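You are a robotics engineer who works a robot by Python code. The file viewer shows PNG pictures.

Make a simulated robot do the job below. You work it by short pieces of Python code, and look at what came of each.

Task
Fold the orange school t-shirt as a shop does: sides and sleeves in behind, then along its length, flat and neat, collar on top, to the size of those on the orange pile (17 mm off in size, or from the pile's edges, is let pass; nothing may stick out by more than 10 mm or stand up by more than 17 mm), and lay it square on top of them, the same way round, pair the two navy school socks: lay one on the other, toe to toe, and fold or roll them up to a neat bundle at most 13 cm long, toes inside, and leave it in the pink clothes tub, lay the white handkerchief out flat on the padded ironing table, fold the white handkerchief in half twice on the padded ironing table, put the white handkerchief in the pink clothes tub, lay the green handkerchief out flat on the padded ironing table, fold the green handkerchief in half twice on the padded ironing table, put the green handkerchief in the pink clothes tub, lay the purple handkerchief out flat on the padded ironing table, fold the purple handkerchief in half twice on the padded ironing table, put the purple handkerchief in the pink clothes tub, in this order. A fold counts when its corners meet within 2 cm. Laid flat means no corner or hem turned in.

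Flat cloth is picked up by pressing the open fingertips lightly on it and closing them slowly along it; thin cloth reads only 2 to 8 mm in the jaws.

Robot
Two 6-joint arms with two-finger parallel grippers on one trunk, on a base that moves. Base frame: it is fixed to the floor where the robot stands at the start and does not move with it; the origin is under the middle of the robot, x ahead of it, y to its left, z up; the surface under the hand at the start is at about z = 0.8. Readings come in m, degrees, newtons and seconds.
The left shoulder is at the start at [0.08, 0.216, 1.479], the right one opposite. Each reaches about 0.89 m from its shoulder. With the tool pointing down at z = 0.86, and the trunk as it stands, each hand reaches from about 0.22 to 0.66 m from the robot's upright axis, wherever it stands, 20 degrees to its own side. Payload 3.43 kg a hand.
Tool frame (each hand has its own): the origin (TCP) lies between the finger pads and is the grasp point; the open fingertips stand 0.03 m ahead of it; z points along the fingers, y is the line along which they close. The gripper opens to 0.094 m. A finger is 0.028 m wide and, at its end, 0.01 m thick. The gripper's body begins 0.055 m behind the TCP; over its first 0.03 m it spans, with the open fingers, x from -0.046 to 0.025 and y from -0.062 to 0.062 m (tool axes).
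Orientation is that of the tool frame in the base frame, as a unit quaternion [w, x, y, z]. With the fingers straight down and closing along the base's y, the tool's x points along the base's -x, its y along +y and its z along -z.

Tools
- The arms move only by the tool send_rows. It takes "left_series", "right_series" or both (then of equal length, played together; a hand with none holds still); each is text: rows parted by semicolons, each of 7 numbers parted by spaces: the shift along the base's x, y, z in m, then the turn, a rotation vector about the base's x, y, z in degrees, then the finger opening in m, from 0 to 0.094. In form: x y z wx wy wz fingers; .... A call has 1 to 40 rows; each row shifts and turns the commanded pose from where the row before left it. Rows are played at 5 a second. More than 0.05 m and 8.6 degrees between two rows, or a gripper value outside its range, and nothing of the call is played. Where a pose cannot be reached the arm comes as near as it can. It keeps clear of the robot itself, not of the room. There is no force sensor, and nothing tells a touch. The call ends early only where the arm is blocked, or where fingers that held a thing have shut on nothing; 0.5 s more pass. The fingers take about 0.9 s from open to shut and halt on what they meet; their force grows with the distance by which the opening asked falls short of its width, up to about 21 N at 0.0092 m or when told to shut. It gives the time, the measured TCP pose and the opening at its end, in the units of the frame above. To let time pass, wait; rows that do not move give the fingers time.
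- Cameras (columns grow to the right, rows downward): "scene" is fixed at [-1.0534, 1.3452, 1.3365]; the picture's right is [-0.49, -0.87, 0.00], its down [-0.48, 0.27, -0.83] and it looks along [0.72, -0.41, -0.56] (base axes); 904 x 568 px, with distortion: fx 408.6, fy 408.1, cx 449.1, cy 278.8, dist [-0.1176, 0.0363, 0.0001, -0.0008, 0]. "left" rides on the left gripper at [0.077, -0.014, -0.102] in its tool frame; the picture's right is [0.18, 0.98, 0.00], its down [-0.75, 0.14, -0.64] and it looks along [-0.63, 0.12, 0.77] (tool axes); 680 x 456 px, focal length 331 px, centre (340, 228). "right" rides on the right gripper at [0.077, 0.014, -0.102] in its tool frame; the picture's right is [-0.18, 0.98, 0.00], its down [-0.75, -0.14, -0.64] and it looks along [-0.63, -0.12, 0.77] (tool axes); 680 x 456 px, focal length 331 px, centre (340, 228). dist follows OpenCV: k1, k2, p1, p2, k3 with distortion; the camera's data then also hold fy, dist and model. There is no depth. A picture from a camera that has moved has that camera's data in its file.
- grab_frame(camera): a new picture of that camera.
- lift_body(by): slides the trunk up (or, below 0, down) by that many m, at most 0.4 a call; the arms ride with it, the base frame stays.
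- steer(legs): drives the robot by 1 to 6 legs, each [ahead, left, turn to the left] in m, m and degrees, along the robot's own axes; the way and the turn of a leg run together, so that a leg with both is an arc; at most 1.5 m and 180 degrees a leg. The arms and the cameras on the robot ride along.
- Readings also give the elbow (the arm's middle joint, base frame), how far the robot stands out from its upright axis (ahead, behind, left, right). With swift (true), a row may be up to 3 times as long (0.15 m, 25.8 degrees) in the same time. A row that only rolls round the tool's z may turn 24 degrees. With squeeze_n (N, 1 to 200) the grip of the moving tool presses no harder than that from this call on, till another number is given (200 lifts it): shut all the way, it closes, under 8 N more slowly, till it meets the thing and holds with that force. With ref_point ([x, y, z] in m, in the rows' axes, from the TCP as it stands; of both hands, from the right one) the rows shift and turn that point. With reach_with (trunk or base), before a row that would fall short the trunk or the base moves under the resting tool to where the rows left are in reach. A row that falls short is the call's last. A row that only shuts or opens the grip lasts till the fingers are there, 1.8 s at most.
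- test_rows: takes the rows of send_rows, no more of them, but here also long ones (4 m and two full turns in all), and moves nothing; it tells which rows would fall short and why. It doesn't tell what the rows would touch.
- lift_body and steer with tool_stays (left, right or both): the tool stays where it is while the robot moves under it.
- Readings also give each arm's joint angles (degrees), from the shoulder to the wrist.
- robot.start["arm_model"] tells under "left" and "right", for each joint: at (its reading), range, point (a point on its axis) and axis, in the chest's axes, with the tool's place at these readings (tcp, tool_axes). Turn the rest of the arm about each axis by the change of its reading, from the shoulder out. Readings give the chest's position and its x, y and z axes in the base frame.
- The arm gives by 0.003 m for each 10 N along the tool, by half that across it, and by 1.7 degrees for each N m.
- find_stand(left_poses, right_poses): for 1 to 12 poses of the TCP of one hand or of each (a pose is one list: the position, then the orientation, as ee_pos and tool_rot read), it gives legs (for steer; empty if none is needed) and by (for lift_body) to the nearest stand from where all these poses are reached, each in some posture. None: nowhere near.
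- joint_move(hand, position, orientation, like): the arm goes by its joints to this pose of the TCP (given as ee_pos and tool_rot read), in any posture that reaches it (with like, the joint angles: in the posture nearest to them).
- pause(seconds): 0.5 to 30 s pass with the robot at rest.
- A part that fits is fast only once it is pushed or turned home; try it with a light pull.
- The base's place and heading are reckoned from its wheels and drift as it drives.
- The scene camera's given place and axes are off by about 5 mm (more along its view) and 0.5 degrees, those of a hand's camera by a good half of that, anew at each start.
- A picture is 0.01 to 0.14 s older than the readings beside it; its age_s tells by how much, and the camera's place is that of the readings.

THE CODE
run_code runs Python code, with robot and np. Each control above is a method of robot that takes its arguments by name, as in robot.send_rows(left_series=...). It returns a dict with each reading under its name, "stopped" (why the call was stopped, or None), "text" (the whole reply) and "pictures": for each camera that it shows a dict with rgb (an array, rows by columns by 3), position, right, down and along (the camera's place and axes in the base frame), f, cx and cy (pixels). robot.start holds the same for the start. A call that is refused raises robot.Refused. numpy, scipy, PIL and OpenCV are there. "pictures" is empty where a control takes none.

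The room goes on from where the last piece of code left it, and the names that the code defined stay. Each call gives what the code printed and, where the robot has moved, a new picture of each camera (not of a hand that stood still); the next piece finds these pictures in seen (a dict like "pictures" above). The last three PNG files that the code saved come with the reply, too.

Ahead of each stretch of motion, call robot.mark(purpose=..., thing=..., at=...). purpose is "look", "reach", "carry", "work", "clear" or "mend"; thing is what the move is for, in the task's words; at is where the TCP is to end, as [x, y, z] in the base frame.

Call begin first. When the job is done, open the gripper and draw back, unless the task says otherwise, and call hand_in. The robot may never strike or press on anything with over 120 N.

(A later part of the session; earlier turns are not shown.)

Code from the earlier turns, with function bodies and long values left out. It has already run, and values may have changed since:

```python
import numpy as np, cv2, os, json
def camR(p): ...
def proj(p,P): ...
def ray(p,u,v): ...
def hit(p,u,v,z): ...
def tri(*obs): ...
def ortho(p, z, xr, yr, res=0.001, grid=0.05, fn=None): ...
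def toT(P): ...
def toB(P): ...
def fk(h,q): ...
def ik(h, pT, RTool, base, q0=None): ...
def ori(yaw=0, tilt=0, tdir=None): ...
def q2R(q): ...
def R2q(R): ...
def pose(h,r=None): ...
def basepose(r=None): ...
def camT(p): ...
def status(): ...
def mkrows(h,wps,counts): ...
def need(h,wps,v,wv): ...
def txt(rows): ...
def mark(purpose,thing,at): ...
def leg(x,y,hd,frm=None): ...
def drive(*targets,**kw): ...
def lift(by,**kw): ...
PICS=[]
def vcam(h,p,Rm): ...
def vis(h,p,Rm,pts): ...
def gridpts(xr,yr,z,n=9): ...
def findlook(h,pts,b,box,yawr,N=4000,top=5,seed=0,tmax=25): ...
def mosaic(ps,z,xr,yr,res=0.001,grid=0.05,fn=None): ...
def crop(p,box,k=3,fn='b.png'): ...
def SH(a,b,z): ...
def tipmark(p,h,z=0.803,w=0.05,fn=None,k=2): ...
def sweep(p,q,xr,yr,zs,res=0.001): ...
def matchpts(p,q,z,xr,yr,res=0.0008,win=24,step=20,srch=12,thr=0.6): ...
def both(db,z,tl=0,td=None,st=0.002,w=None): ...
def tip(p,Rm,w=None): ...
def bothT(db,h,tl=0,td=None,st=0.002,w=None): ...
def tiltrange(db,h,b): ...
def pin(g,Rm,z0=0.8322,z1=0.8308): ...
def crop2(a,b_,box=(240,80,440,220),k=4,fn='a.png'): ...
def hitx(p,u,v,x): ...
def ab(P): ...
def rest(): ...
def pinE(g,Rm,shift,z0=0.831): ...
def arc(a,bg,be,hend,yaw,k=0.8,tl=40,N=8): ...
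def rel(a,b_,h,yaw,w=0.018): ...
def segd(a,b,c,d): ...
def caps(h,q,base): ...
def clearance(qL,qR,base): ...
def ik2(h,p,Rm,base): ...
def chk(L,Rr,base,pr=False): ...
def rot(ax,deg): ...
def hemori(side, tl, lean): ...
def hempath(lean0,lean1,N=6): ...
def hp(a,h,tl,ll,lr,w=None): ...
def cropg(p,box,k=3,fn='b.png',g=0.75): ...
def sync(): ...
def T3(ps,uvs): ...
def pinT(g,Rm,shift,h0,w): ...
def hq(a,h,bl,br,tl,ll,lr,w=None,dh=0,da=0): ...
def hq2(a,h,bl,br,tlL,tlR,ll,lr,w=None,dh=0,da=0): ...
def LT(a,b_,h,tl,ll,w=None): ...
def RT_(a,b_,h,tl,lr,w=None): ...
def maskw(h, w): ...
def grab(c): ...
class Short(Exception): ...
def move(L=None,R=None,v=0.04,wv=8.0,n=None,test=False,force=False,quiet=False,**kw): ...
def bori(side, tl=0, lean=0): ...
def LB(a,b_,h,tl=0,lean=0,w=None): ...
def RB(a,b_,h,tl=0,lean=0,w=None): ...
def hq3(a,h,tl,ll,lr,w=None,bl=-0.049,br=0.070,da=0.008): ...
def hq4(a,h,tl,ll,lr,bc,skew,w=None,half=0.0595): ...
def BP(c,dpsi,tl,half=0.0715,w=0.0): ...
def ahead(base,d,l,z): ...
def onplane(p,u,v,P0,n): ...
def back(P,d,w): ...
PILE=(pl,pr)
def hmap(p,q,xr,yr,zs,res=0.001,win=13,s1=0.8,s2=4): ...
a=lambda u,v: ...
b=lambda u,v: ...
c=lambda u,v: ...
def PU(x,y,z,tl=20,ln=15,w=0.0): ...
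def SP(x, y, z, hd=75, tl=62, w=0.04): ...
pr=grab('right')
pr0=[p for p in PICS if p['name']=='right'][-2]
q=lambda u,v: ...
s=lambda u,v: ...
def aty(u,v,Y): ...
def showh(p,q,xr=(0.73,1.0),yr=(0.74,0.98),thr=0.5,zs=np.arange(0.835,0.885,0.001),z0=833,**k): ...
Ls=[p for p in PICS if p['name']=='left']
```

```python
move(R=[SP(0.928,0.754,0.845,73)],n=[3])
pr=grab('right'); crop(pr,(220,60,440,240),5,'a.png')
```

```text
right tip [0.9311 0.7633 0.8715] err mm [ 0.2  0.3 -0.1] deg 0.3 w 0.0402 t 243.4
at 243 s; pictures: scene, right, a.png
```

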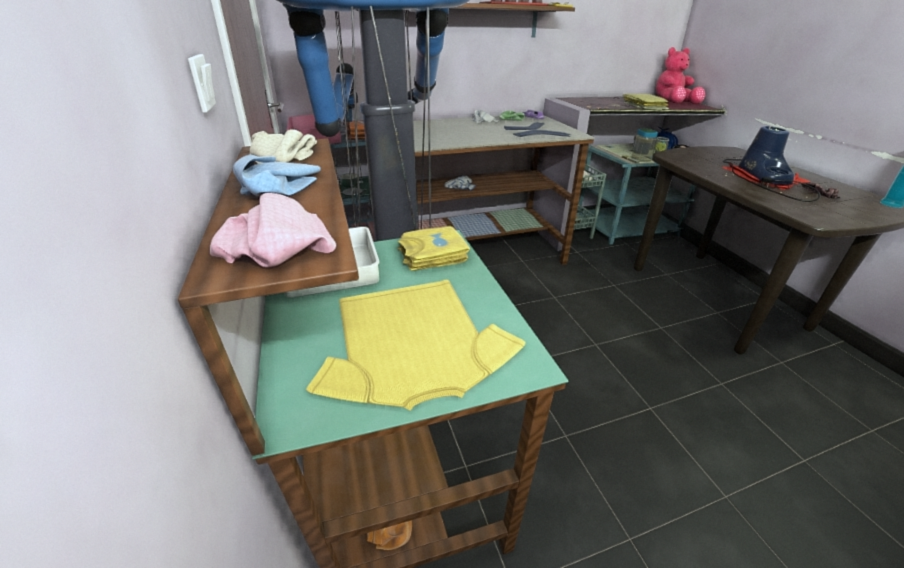

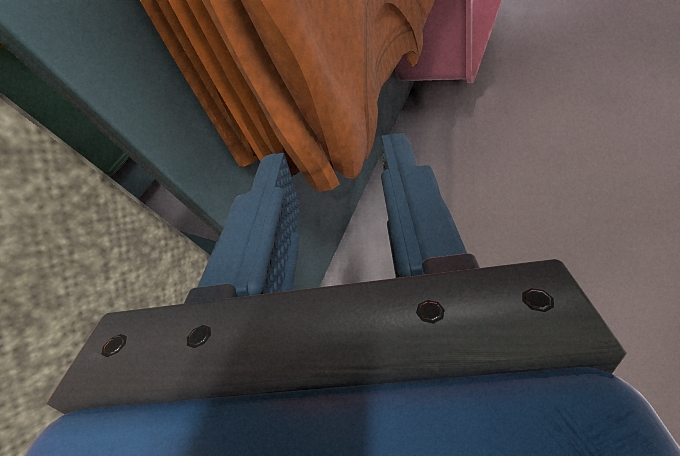

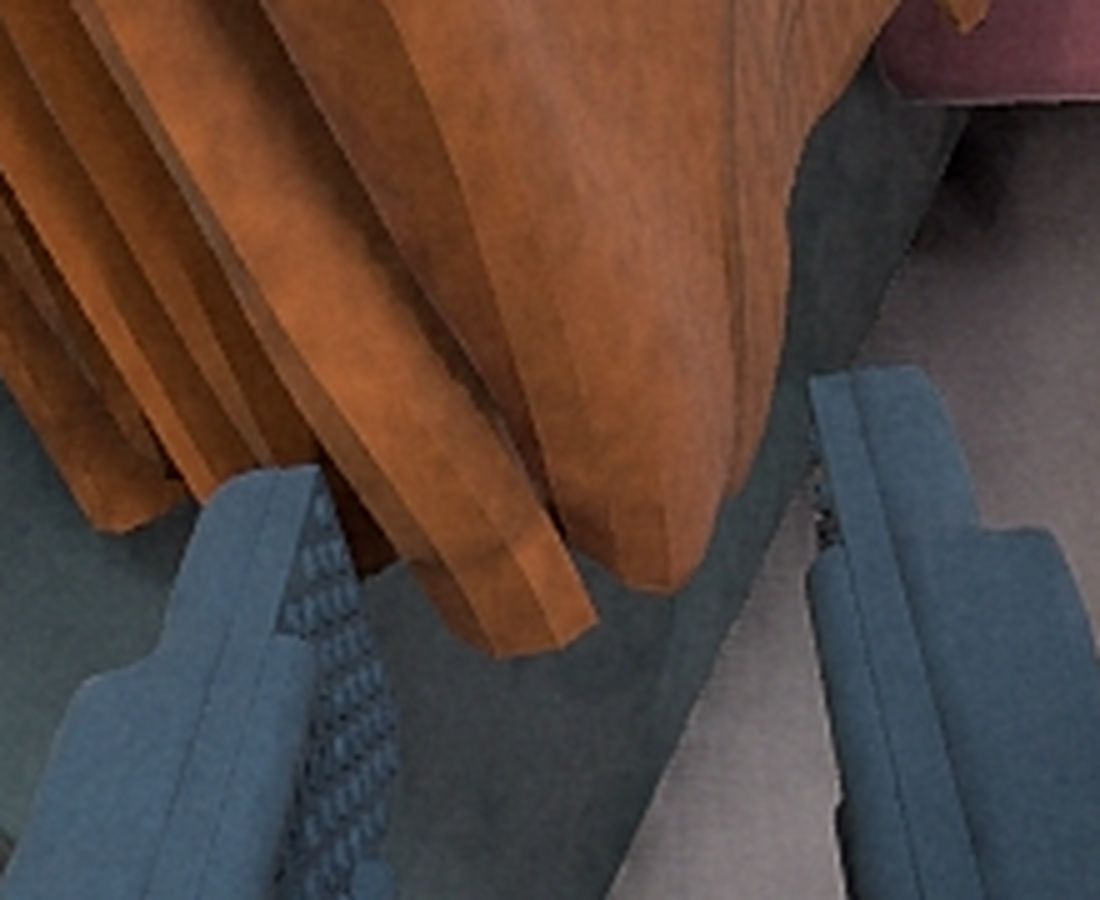

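```python
P,Rm,w=pose('right'); ylow=Rm[:,1]*(-1 if Rm[2,1]>0 else 1)
for sx in (0.014,0.011,-0.011,-0.014):
    Q=P+0.03*Rm[:,2]+ylow*w/2+sx*Rm[:,0]; print(sx,Q,((proj(pr,Q)-[220,60])*5).round())
    Q=P+0.03*Rm[:,2]-ylow*w/2+sx*Rm[:,0]; print('  up',Q,((proj(pr,Q)-[220,60])*5).round())
pr1=[p for p in PICS if p['name']=='right'][-2]
s1=lambda u,v:(pr1,170+u/3,20+v/3); s2=lambda u,v:(pr,220+u/5,60+v/5)
for nm,a_,b_,c_ in (('v1',(522,460),(498,658),(150,335)),('v2',(556,455),(562,648),(126,395)),('v3',(579,438),(598,622),(132,450)),('sh',(622,425),(672,595),(100,572))):
    print(nm,tri(s1(*a_),s2(*b_))[0],tri(s1(*a_),s2(*b_),q(*c_)))
```

```text
0.014 [0.915  0.7584 0.8537] [354. 469.]
  up [0.9204 0.7764 0.8892] [814. 388.]
0.011 [0.9178 0.7575 0.8537] [364. 499.]
  up [0.9233 0.7755 0.8892] [818. 420.]
-0.011 [0.9388 0.751  0.8537] [427. 700.]
  up [0.9443 0.769  0.8893] [842. 635.]
-0.014 [0.9417 0.7501 0.8537] [435. 725.]
  up [0.9472 0.7681 0.8893] [845. 661.]
v1 [0.9488 0.7634 0.8517] (array([0.9471, 0.7606, 0.8539]), [array([0.4, 2. ]), array([0.4, 3.2]), array([3.5, 1.9])])
v2 [0.9555 0.7706 0.8536] (array([0.9477, 0.7633, 0.8597]), [array([1. , 1.7]), array([-0.4,  3.4]), array([3.4, 1.9])])
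v3 [0.9519 0.7721 0.8588] (array([0.9469, 0.7666, 0.8629]), [array([0.8, 2. ]), array([-0.1,  3.3]), array([3.5, 1.8])])
sh [0.9564 0.7801 0.863 ] (array([0.9522, 0.775 , 0.8664]), [array([0.5, 1.7]), array([0.2, 3.3]), array([3.5, 1.7])])
at 243 s; pictures: none, as the robot has not moved
```

```python
move(R=[SP(0.928,0.758,0.8485,73),SP(0.928,0.779,0.8475,73)],n=[1,5])
pr=grab('right'); crop(pr,(220,60,440,240),5,'a.png')
```

```text
right tip [0.9308 0.7876 0.8738] err mm [-0.1 -0.4 -0.3] deg 0.3 w 0.0402 t 245.0
at 245 s; pictures: scene, right, a.png
```

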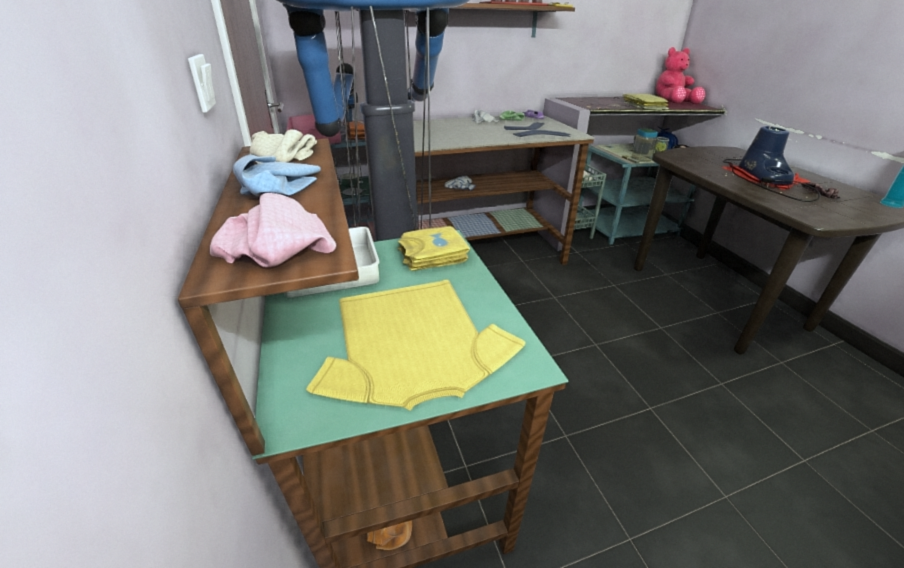

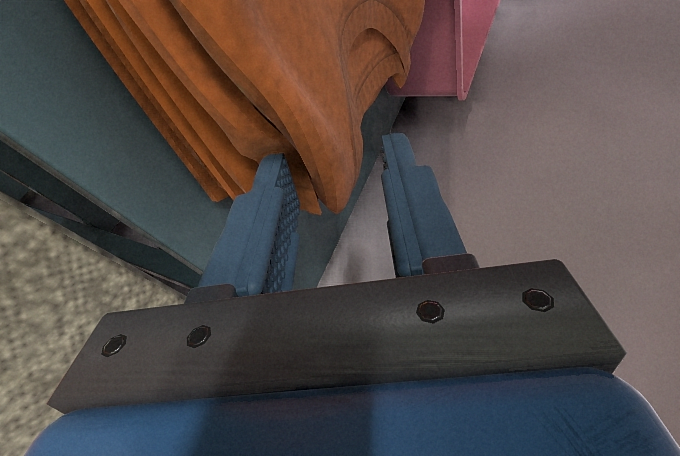

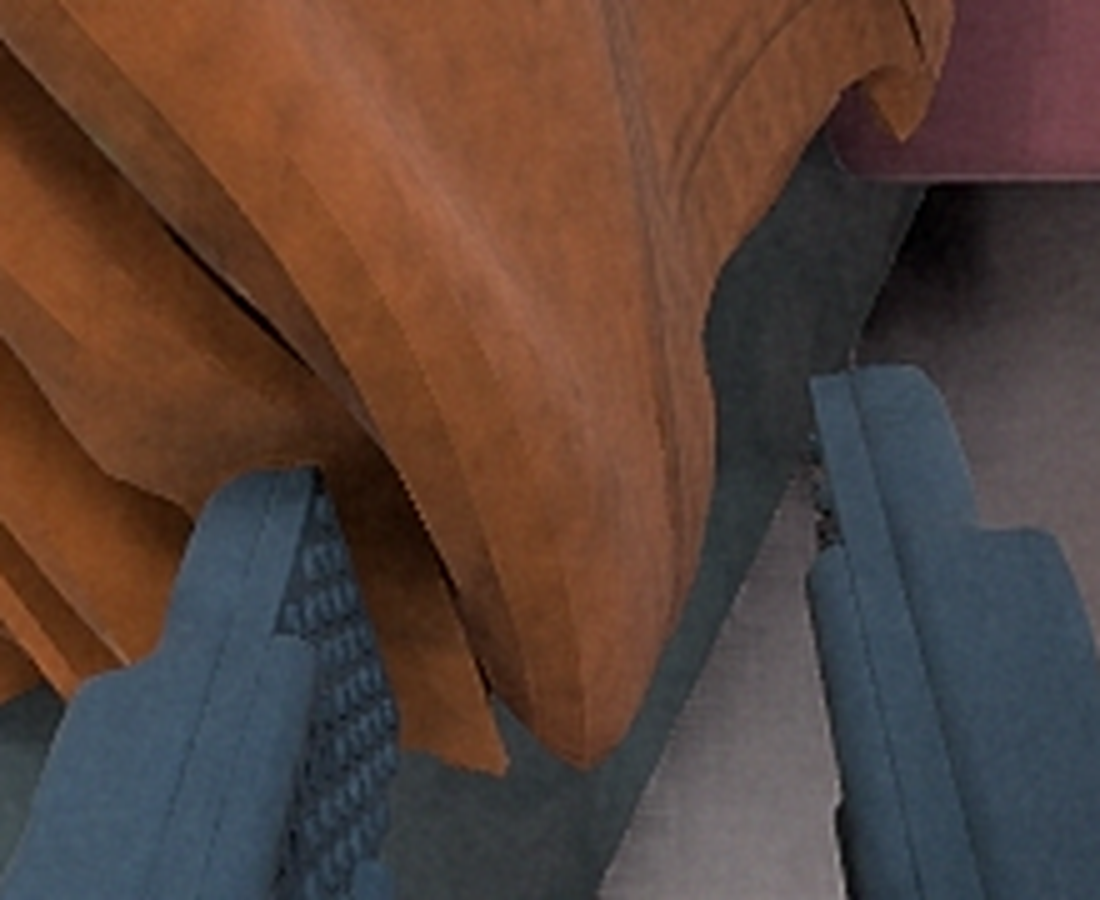

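```python
move(R=[SP(0.928,0.754,0.845,73)],n=[3])
pr=grab('right'); Rs=[p for p in PICS if p['name']=='right']
crop2(Rs[-3],pr,(230,0,400,220),4,'a.png')
pl=grab('left'); crop2(Ls[-1],pl,(420,80,590,300),4,'b.png')
```

```text
right tip [0.9312 0.7628 0.8722] err mm [ 0.3 -0.2  0.6] deg 0.3 w 0.0402 t 246.0
at 246 s; pictures: scene, right, a.png, b.png
```

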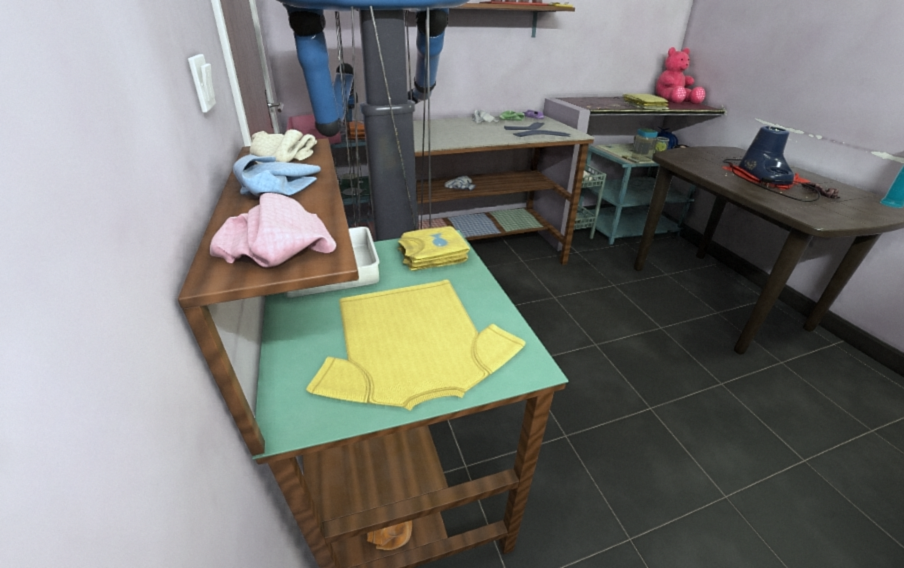

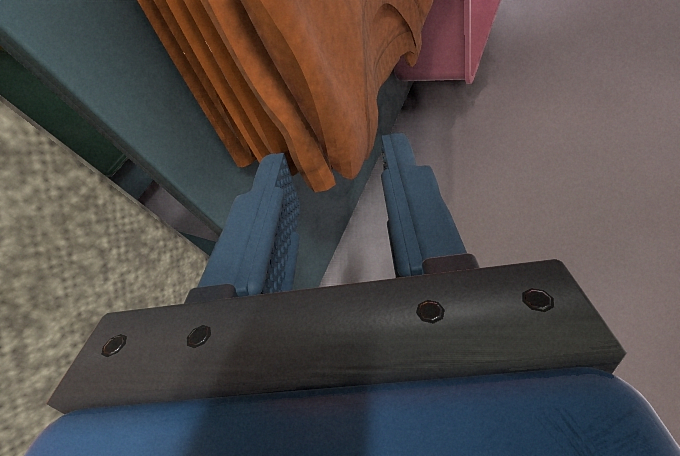

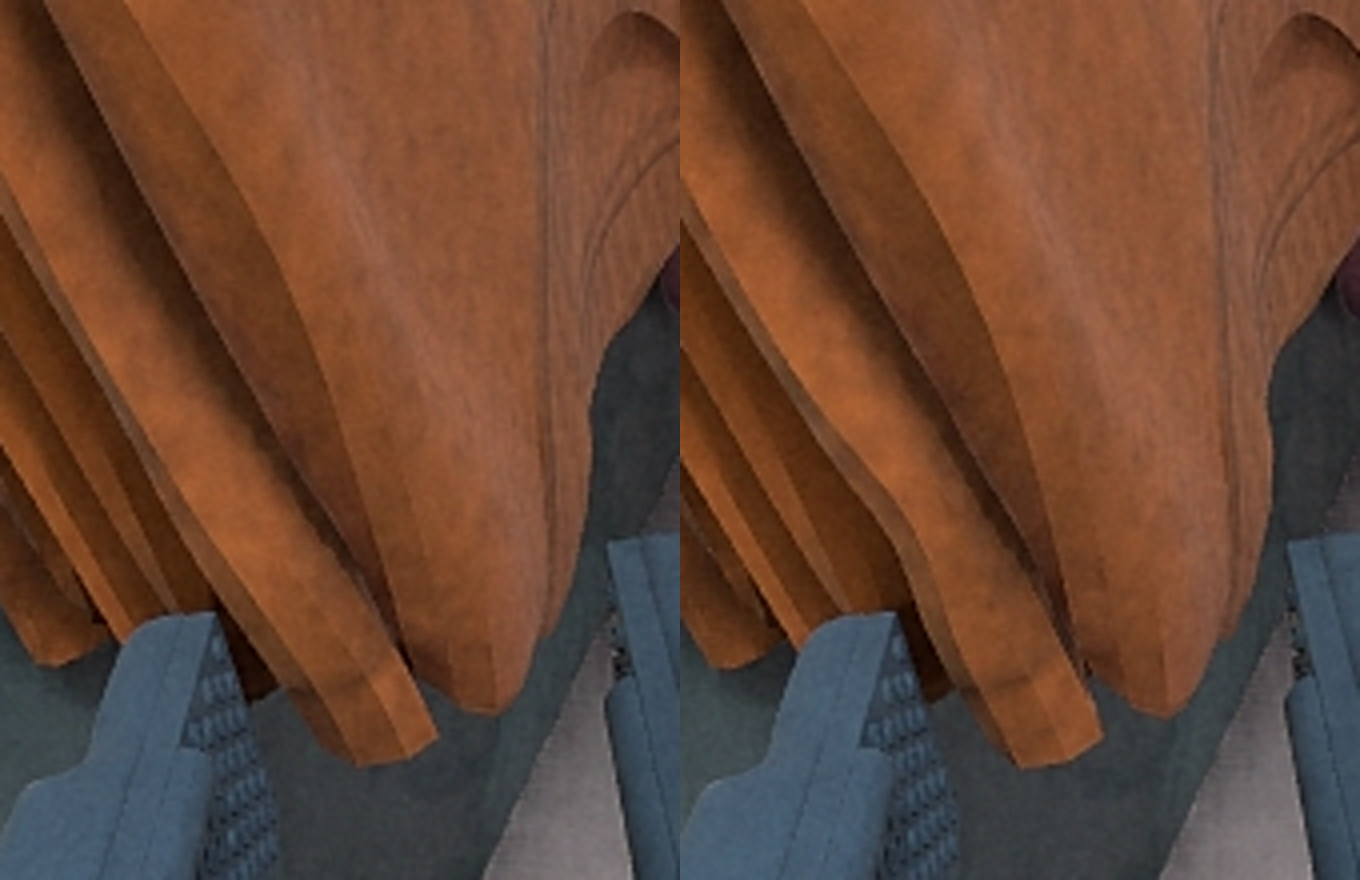

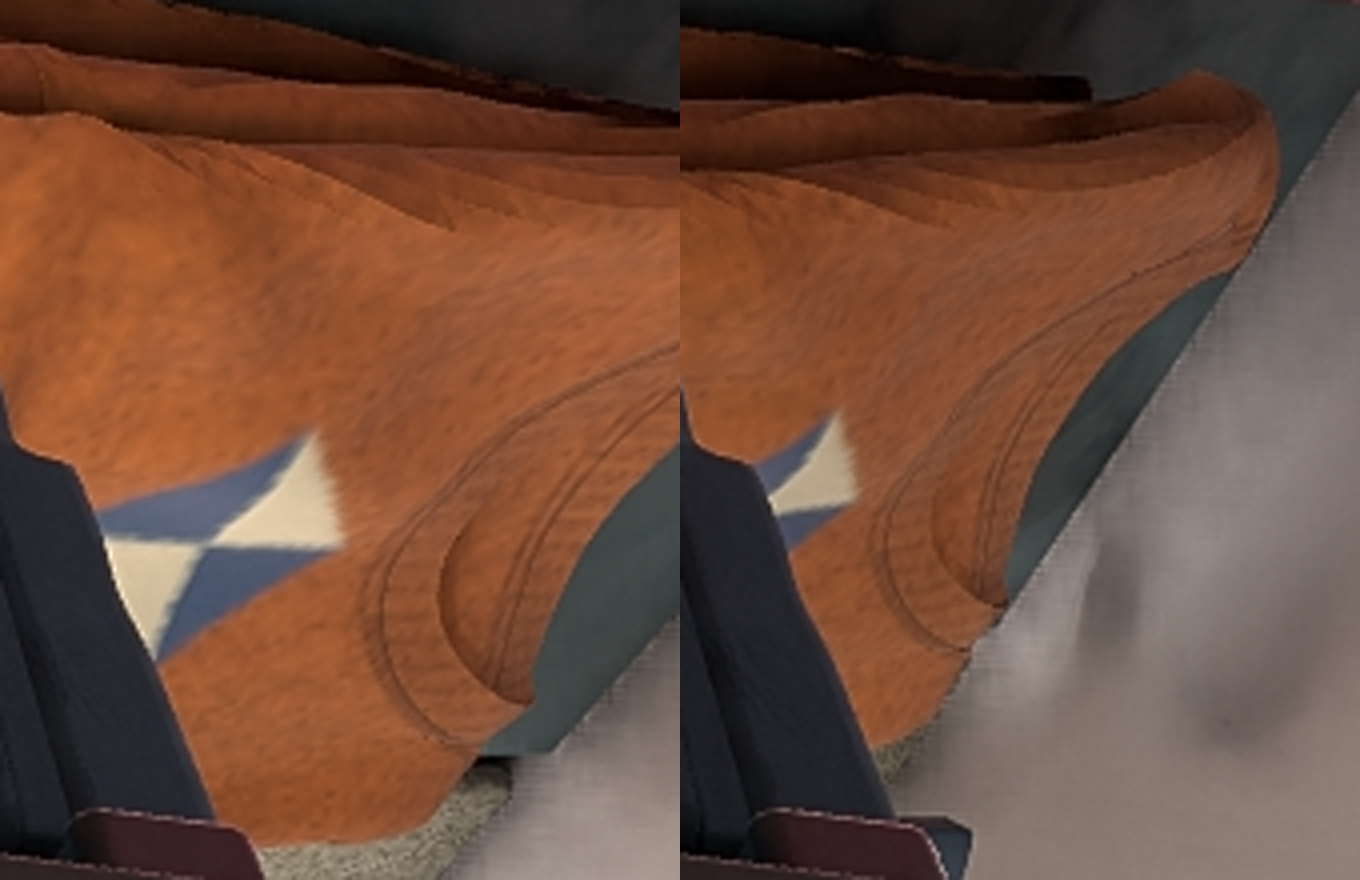

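```python
mark('clear','orange school t-shirt',(0.83,0.80,0.98))
Pv=PU(0.85,0.805,0.955,16,-14,0.034)
print(vcam('right',Pv[0],Pv[1])['position'])
pts=np.array([(x,y,0.855) for x in np.linspace(0.76,0.97,8) for y in (0.755,0.775)]); print(vis('right',Pv[0],Pv[1],pts))
move(R=[SP(0.915,0.735,0.885,73,52),Pv],wv=8.4)
pr=grab('right'); pl=grab('left')
mosaic([pr],0.855,(0.73,1.0),(0.72,0.86),res=0.00025,grid=0.02,fn='c.png');
```

```text
[0.8004 0.7602 1.0921]
[ True  True  True  True  True  True  True  True  True  True  True  True  True  True  True  True]
right tip [0.8496 0.8048 0.9557] err mm [-0.4 -0.2  0.7] deg 0.2 w 0.0341 t 250.1
at 250 s; pictures: scene, right, c.png
```

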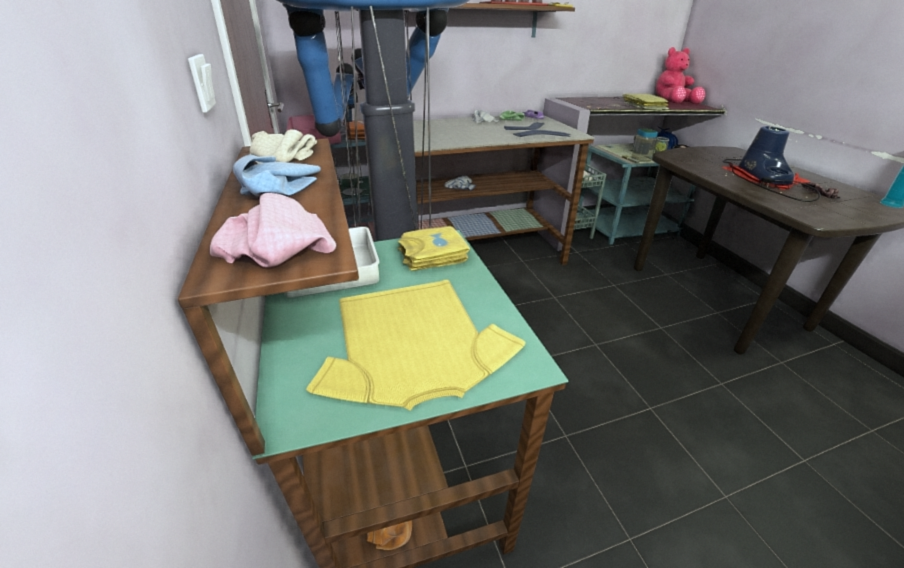

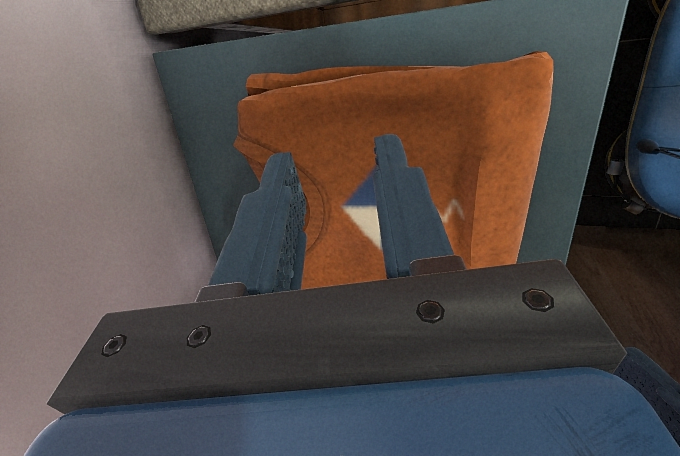

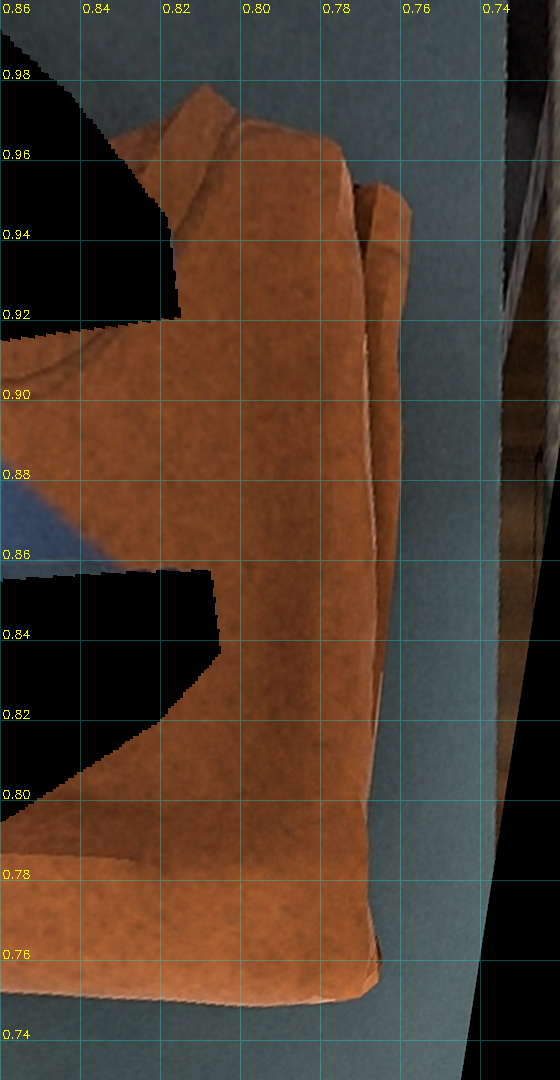

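```python
mark('mend','orange school t-shirt',SP(0.941,0.793,0.853,73)[0])
move(R=[SP(0.925,0.735,0.885,73,52),SP(0.941,0.744,0.849,73),SP(0.941,0.752,0.849,73)],wv=8.4,n=[1,3,1])
pr=grab('right'); crop(pr,(220,60,440,240),5,'a.png')
```

```text
right tip [0.9436 0.7618 0.876 ] err mm [-0.1  0.8  0.5] deg 0.1 w 0.0402 t 254.5
at 255 s; pictures: scene, right, a.png
```

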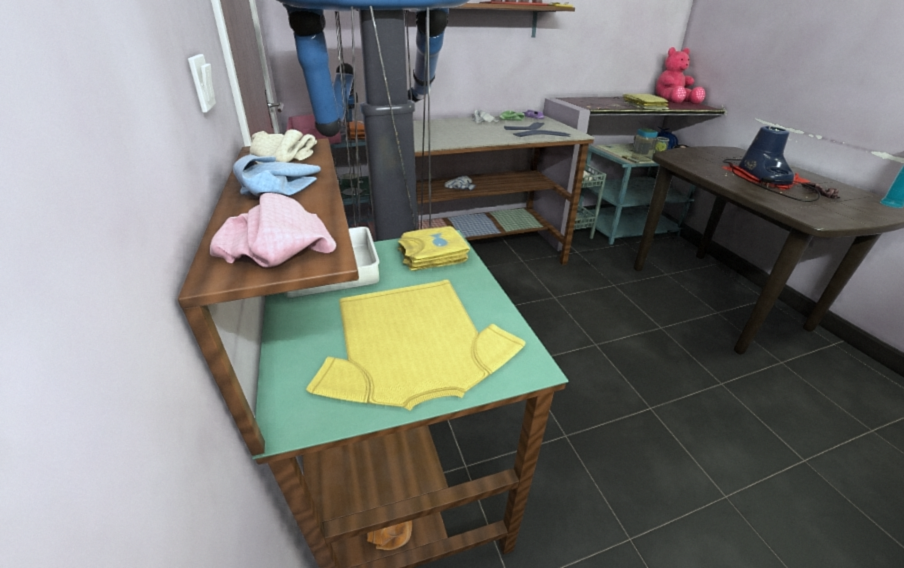

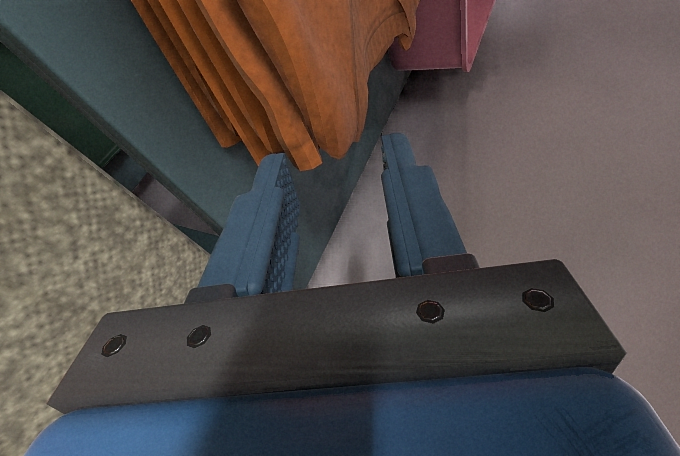

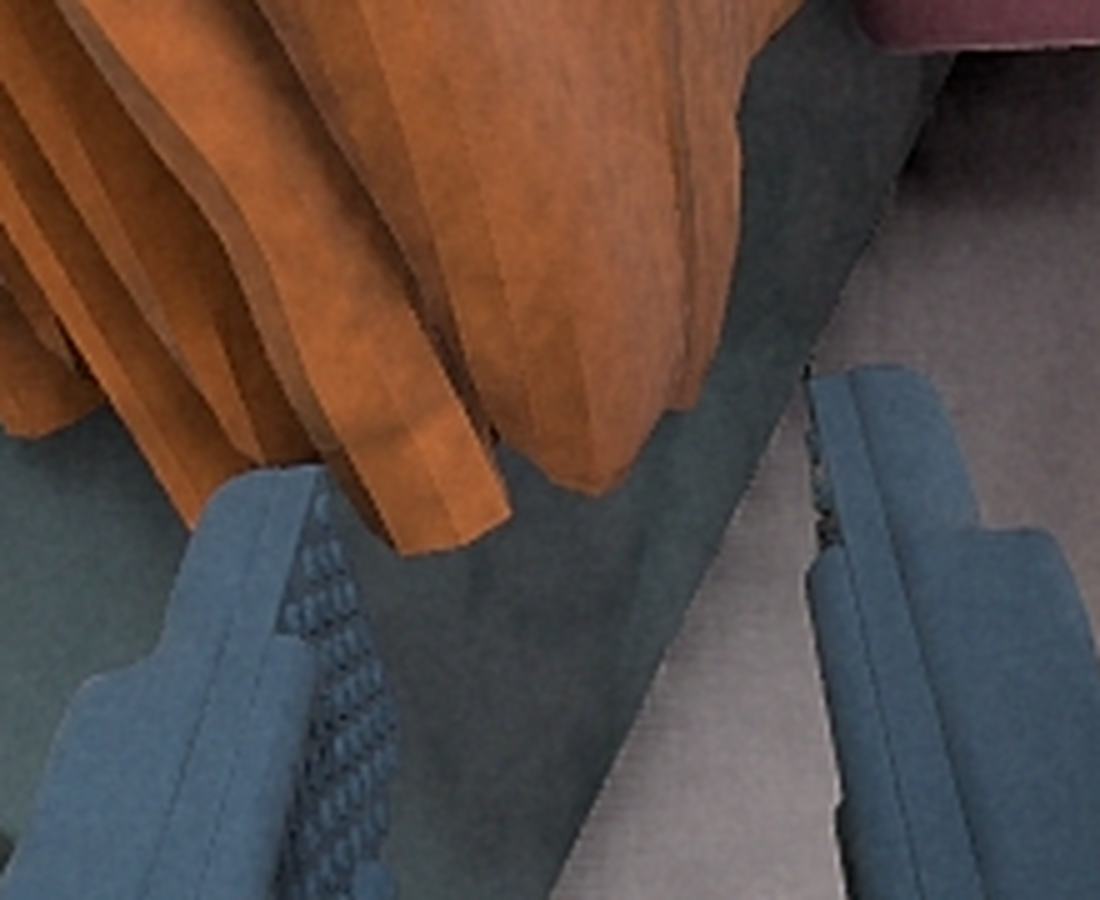

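```python
pA=pr
move(R=[SP(0.941,0.795,0.852,73)],n=[7])
pr=grab('right'); crop(pr,(220,60,440,280),4,'b.png')
move(R=[SP(0.941,0.752,0.849,73)],n=[5])
pr=grab('right'); crop2(pA,pr,(230,0,400,220),4,'a.png')
plB=grab('left'); crop2(pl,plB,(420,80,590,300),4,'c.png')
```

```text
right tip [0.9434 0.805  0.8784] err mm [-0.3  1.  -0.1] deg 0.2 w 0.0402 t 256.3
right tip [0.9432 0.7608 0.8758] err mm [-0.5 -0.2  0.3] deg 0.2 w 0.0402 t 257.7
at 258 s; pictures: scene, b.png, a.png, c.png
```

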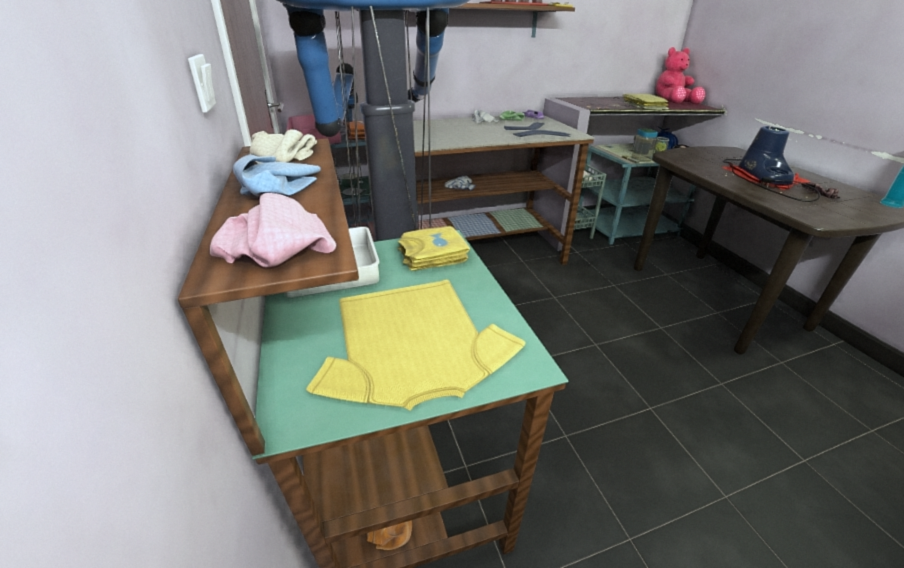

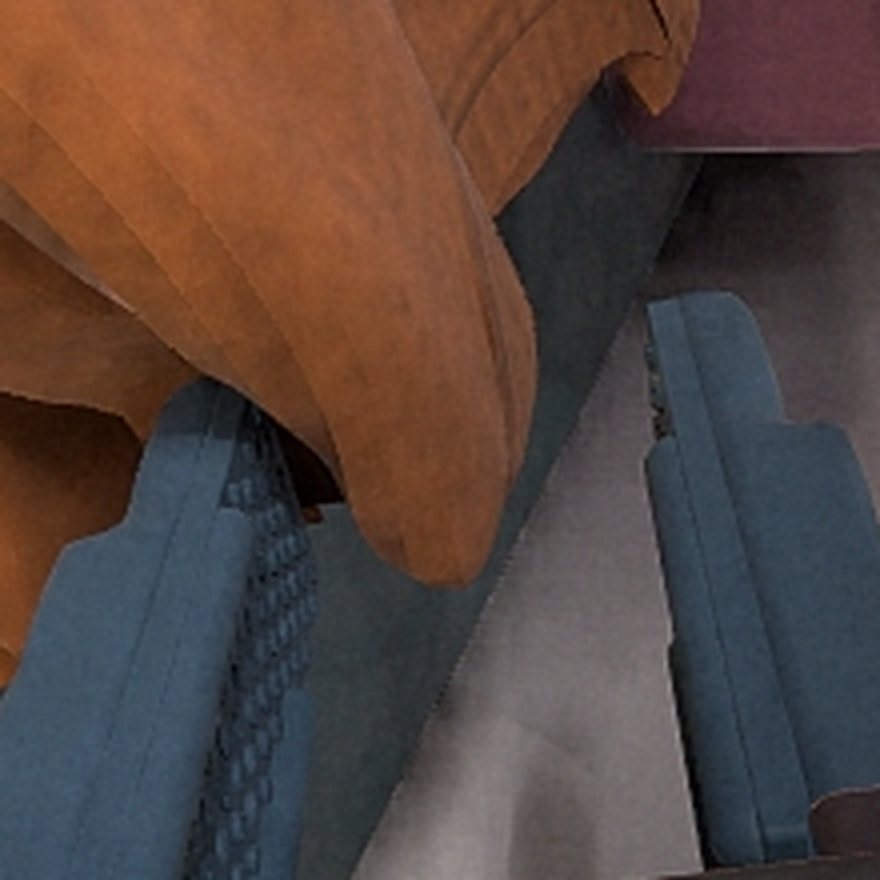

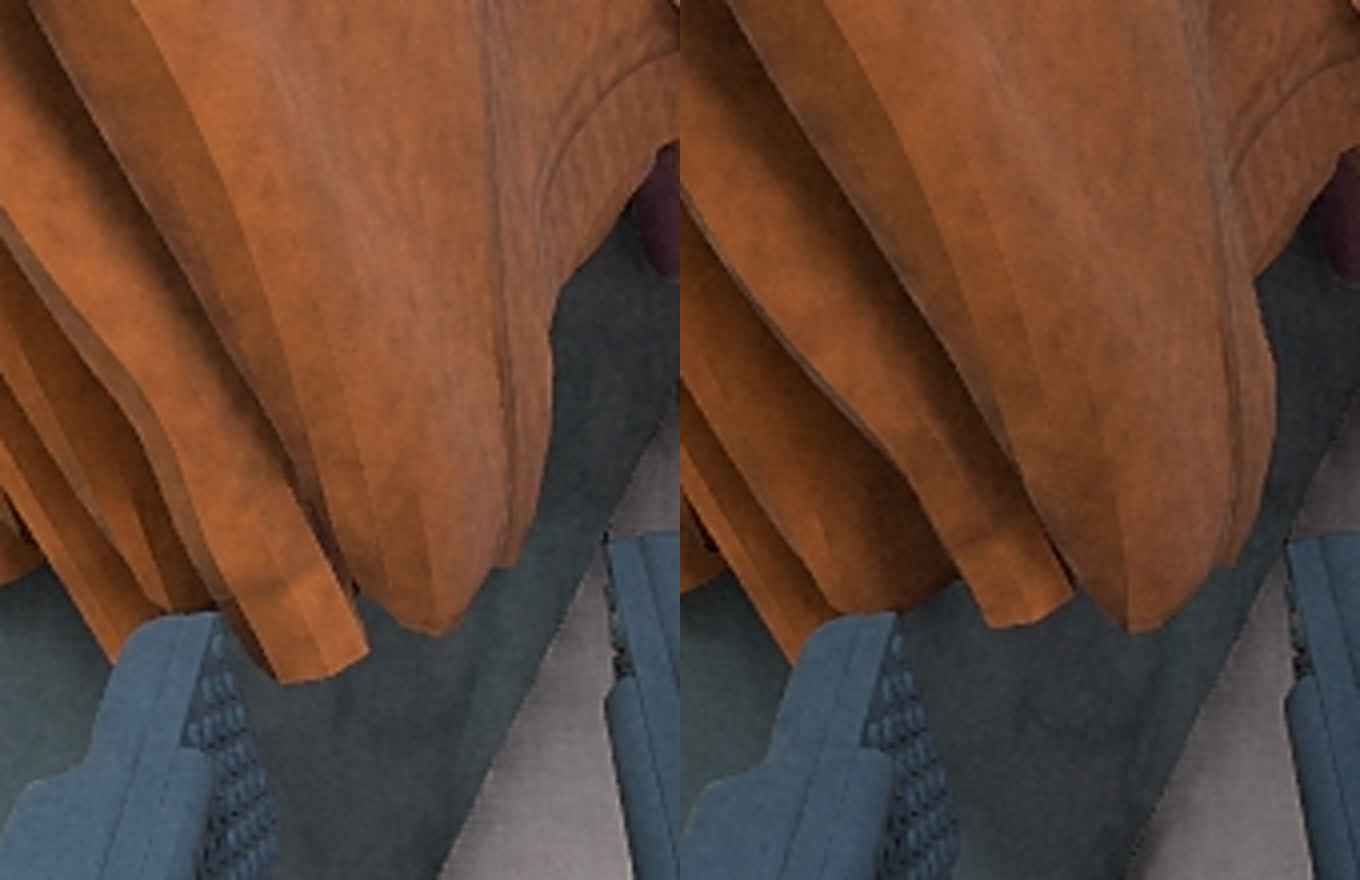

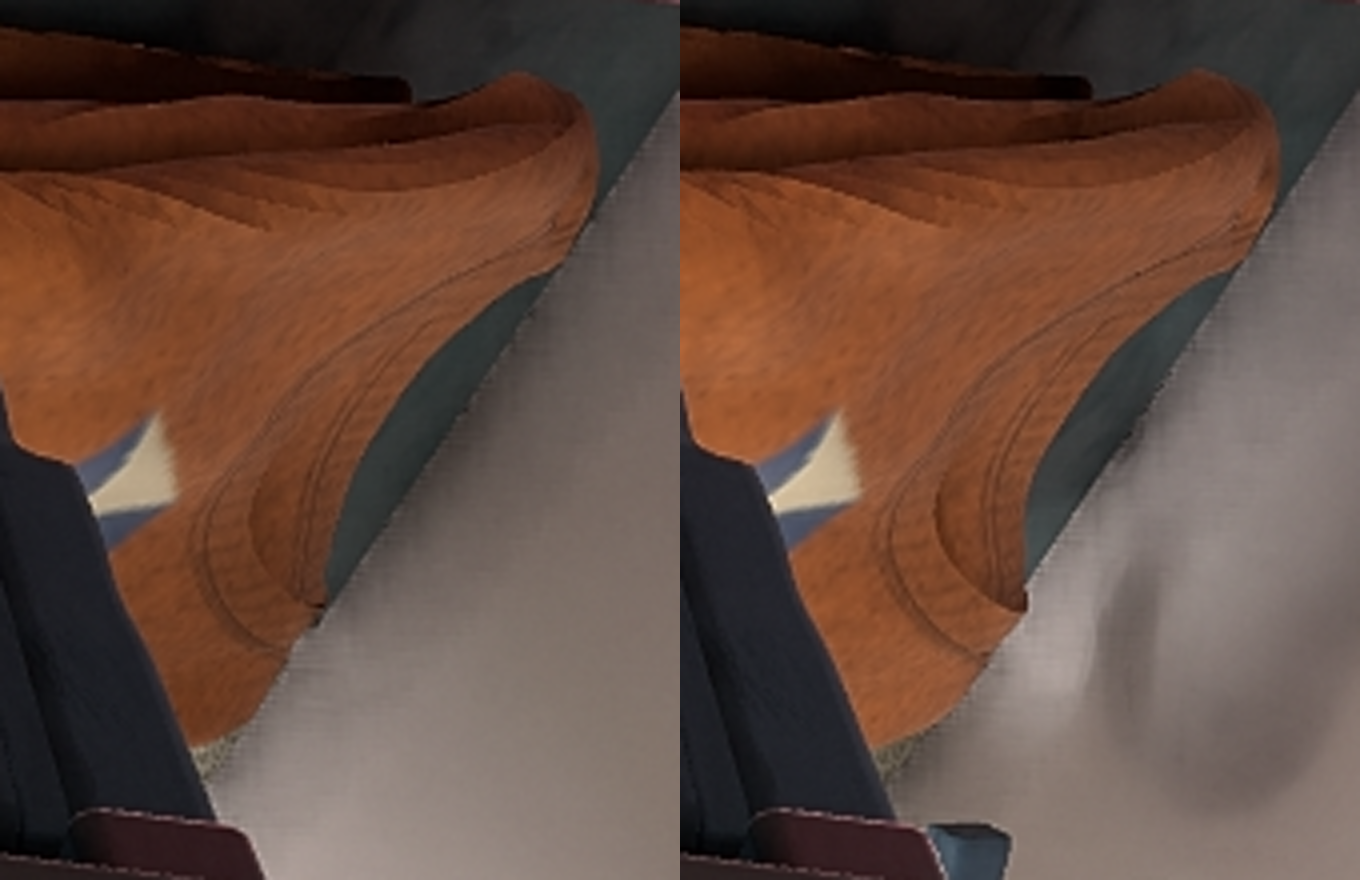

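```python
mark('clear','orange school t-shirt',(0.83,0.80,0.98))
Pv=PU(0.80,0.80,0.955,16,-14,0.034)
move(R=[SP(0.915,0.735,0.89,73,52),Pv],wv=8.4)
pr=grab('right'); pl=grab('left')
mosaic([pr],0.855,(0.73,1.0),(0.72,0.98),res=0.00027,grid=0.02,fn='c.png');
showh(pl,pr,thr=0.45)
```

```text
18 rows [2, 16] right hand would fall short: row 13, 14 (row 13: joint 5 at its end (1 is at the shoulder); short by 0.005 m and 3.0 degrees; another posture of the arm reaches the last pose; with reach_with the robot looks for a place from which the rows are in reach)
Traceback (most recent call last):
  File "code131", line 3, in <module>
    move(R=[SP(0.915,0.735,0.89,73,52),Pv],wv=8.4)
    ~~~~^^^^^^^^^^^^^^^^^^^^^^^^^^^^^^^^^^^^^^^^^^
  File "code69", line 15, in move
    if not ok and not force: raise Short()
                             ^^^^^^^^^^^^^
Short
at 258 s; pictures: scene
```

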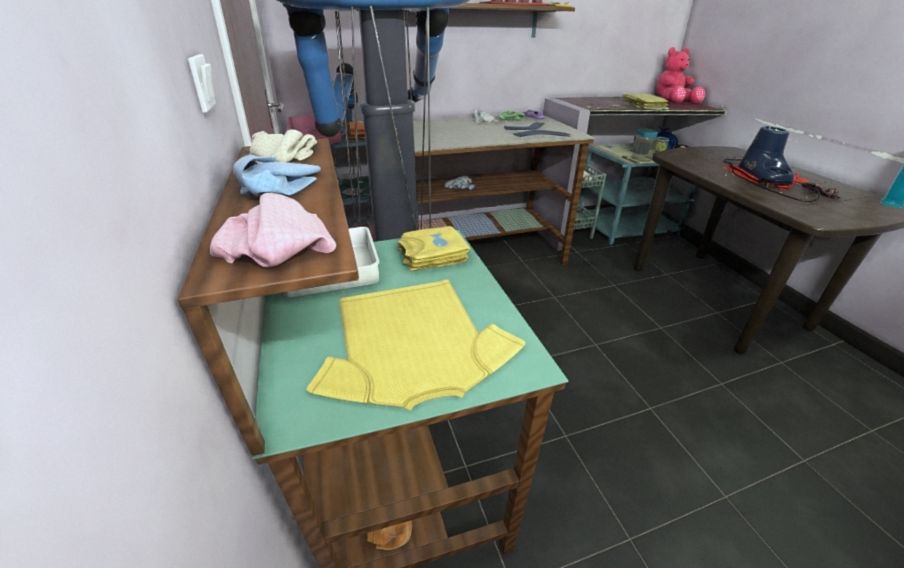

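```python
Pv=PU(0.83,0.80,0.95,22,-12,0.034)
move(R=[SP(0.915,0.735,0.89,73,52),Pv],wv=8.4)
pr=grab('right'); pl=grab('left')
mosaic([pr],0.855,(0.73,1.0),(0.72,0.98),res=0.00027,grid=0.02,fn='c.png');
showh(pl,pr,thr=0.45)
```

```text
right tip [0.8285 0.8    0.9498] err mm [-1.4  0.  -0.2] deg 0.3 w 0.0341 t 261.7
       960  948  936  924  912  900  888  876  864  852  840  828  816  804  792  780  768  756
0.985    .    .    .    .    .    .    .    .    .   37    9   10   15    .    .    .    .    .
0.973    .    .    .    .    .    .    .    .    .    .    .    .    .    .    .    .    .    .
0.961    .    .    .    .    .    .    .    .    .    .    .    .    .    .    .    .    .    .
0.949    .    .    .    .    .    .    .    .    .    .    .    .   34   34    .    .    .    .
0.937    .    .    .    .    .    .    .    .    .    .    .    .    .    .    .    .    .    .
0.925    .    .    .    .    .    .    .    .    .    .    .    .    .    .    .    .    .    .
0.913    .    .    .   13    .    .    .    .    .    .    .    .    .    .    .    .    .    .
0.901    .    .   13   22    .   26    .    .    .   21    .    .    .    .    .    .    .    .
0.889    .    .    .   23    .    .   21   18    .    .    .    .    .    .    .    .    .    .
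0.877    .    .    .   19    .    .   25   24    .    .    .    .    .    .    .    .    .    .
0.865    .    .    .   14    .    .   33   32    .    .    .    .    .    .    .    .    .    .
0.853    .    .    .    .    .    .    .    .    .    .    .    .    .    .    .    .    .    .
0.841    .    .    .    .    .   31    .    .    .    .    .    .    .    .    .    .    .    .
0.829    .    .    .    .    .    .    .    .    .    .    .    .    .    .    .    .    .    .
0.817    .    .    .    .    .    .    .    .    .    .    .    .    .    .    .    .    .    .
0.805    .    .    .    .    .    .    .    .    .    .    .    .    5    .    .    4    .    .
0.793    .    .    .    .    .    .    .    .    .    .    .    .   38    .    .    .    .    .
0.781    .    .    .    .    .    .    .    .    .    .    .   38    .    .    .    .    .    .
0.769    .    .    .    .    .    .    .    .    .    .    .    .    .    .    .    .    .    .
0.757    .    .    .    .    .    .    .   18   18   19   21   24    .    .    .    .    .    .
at 262 s; pictures: scene, right, c.png
```

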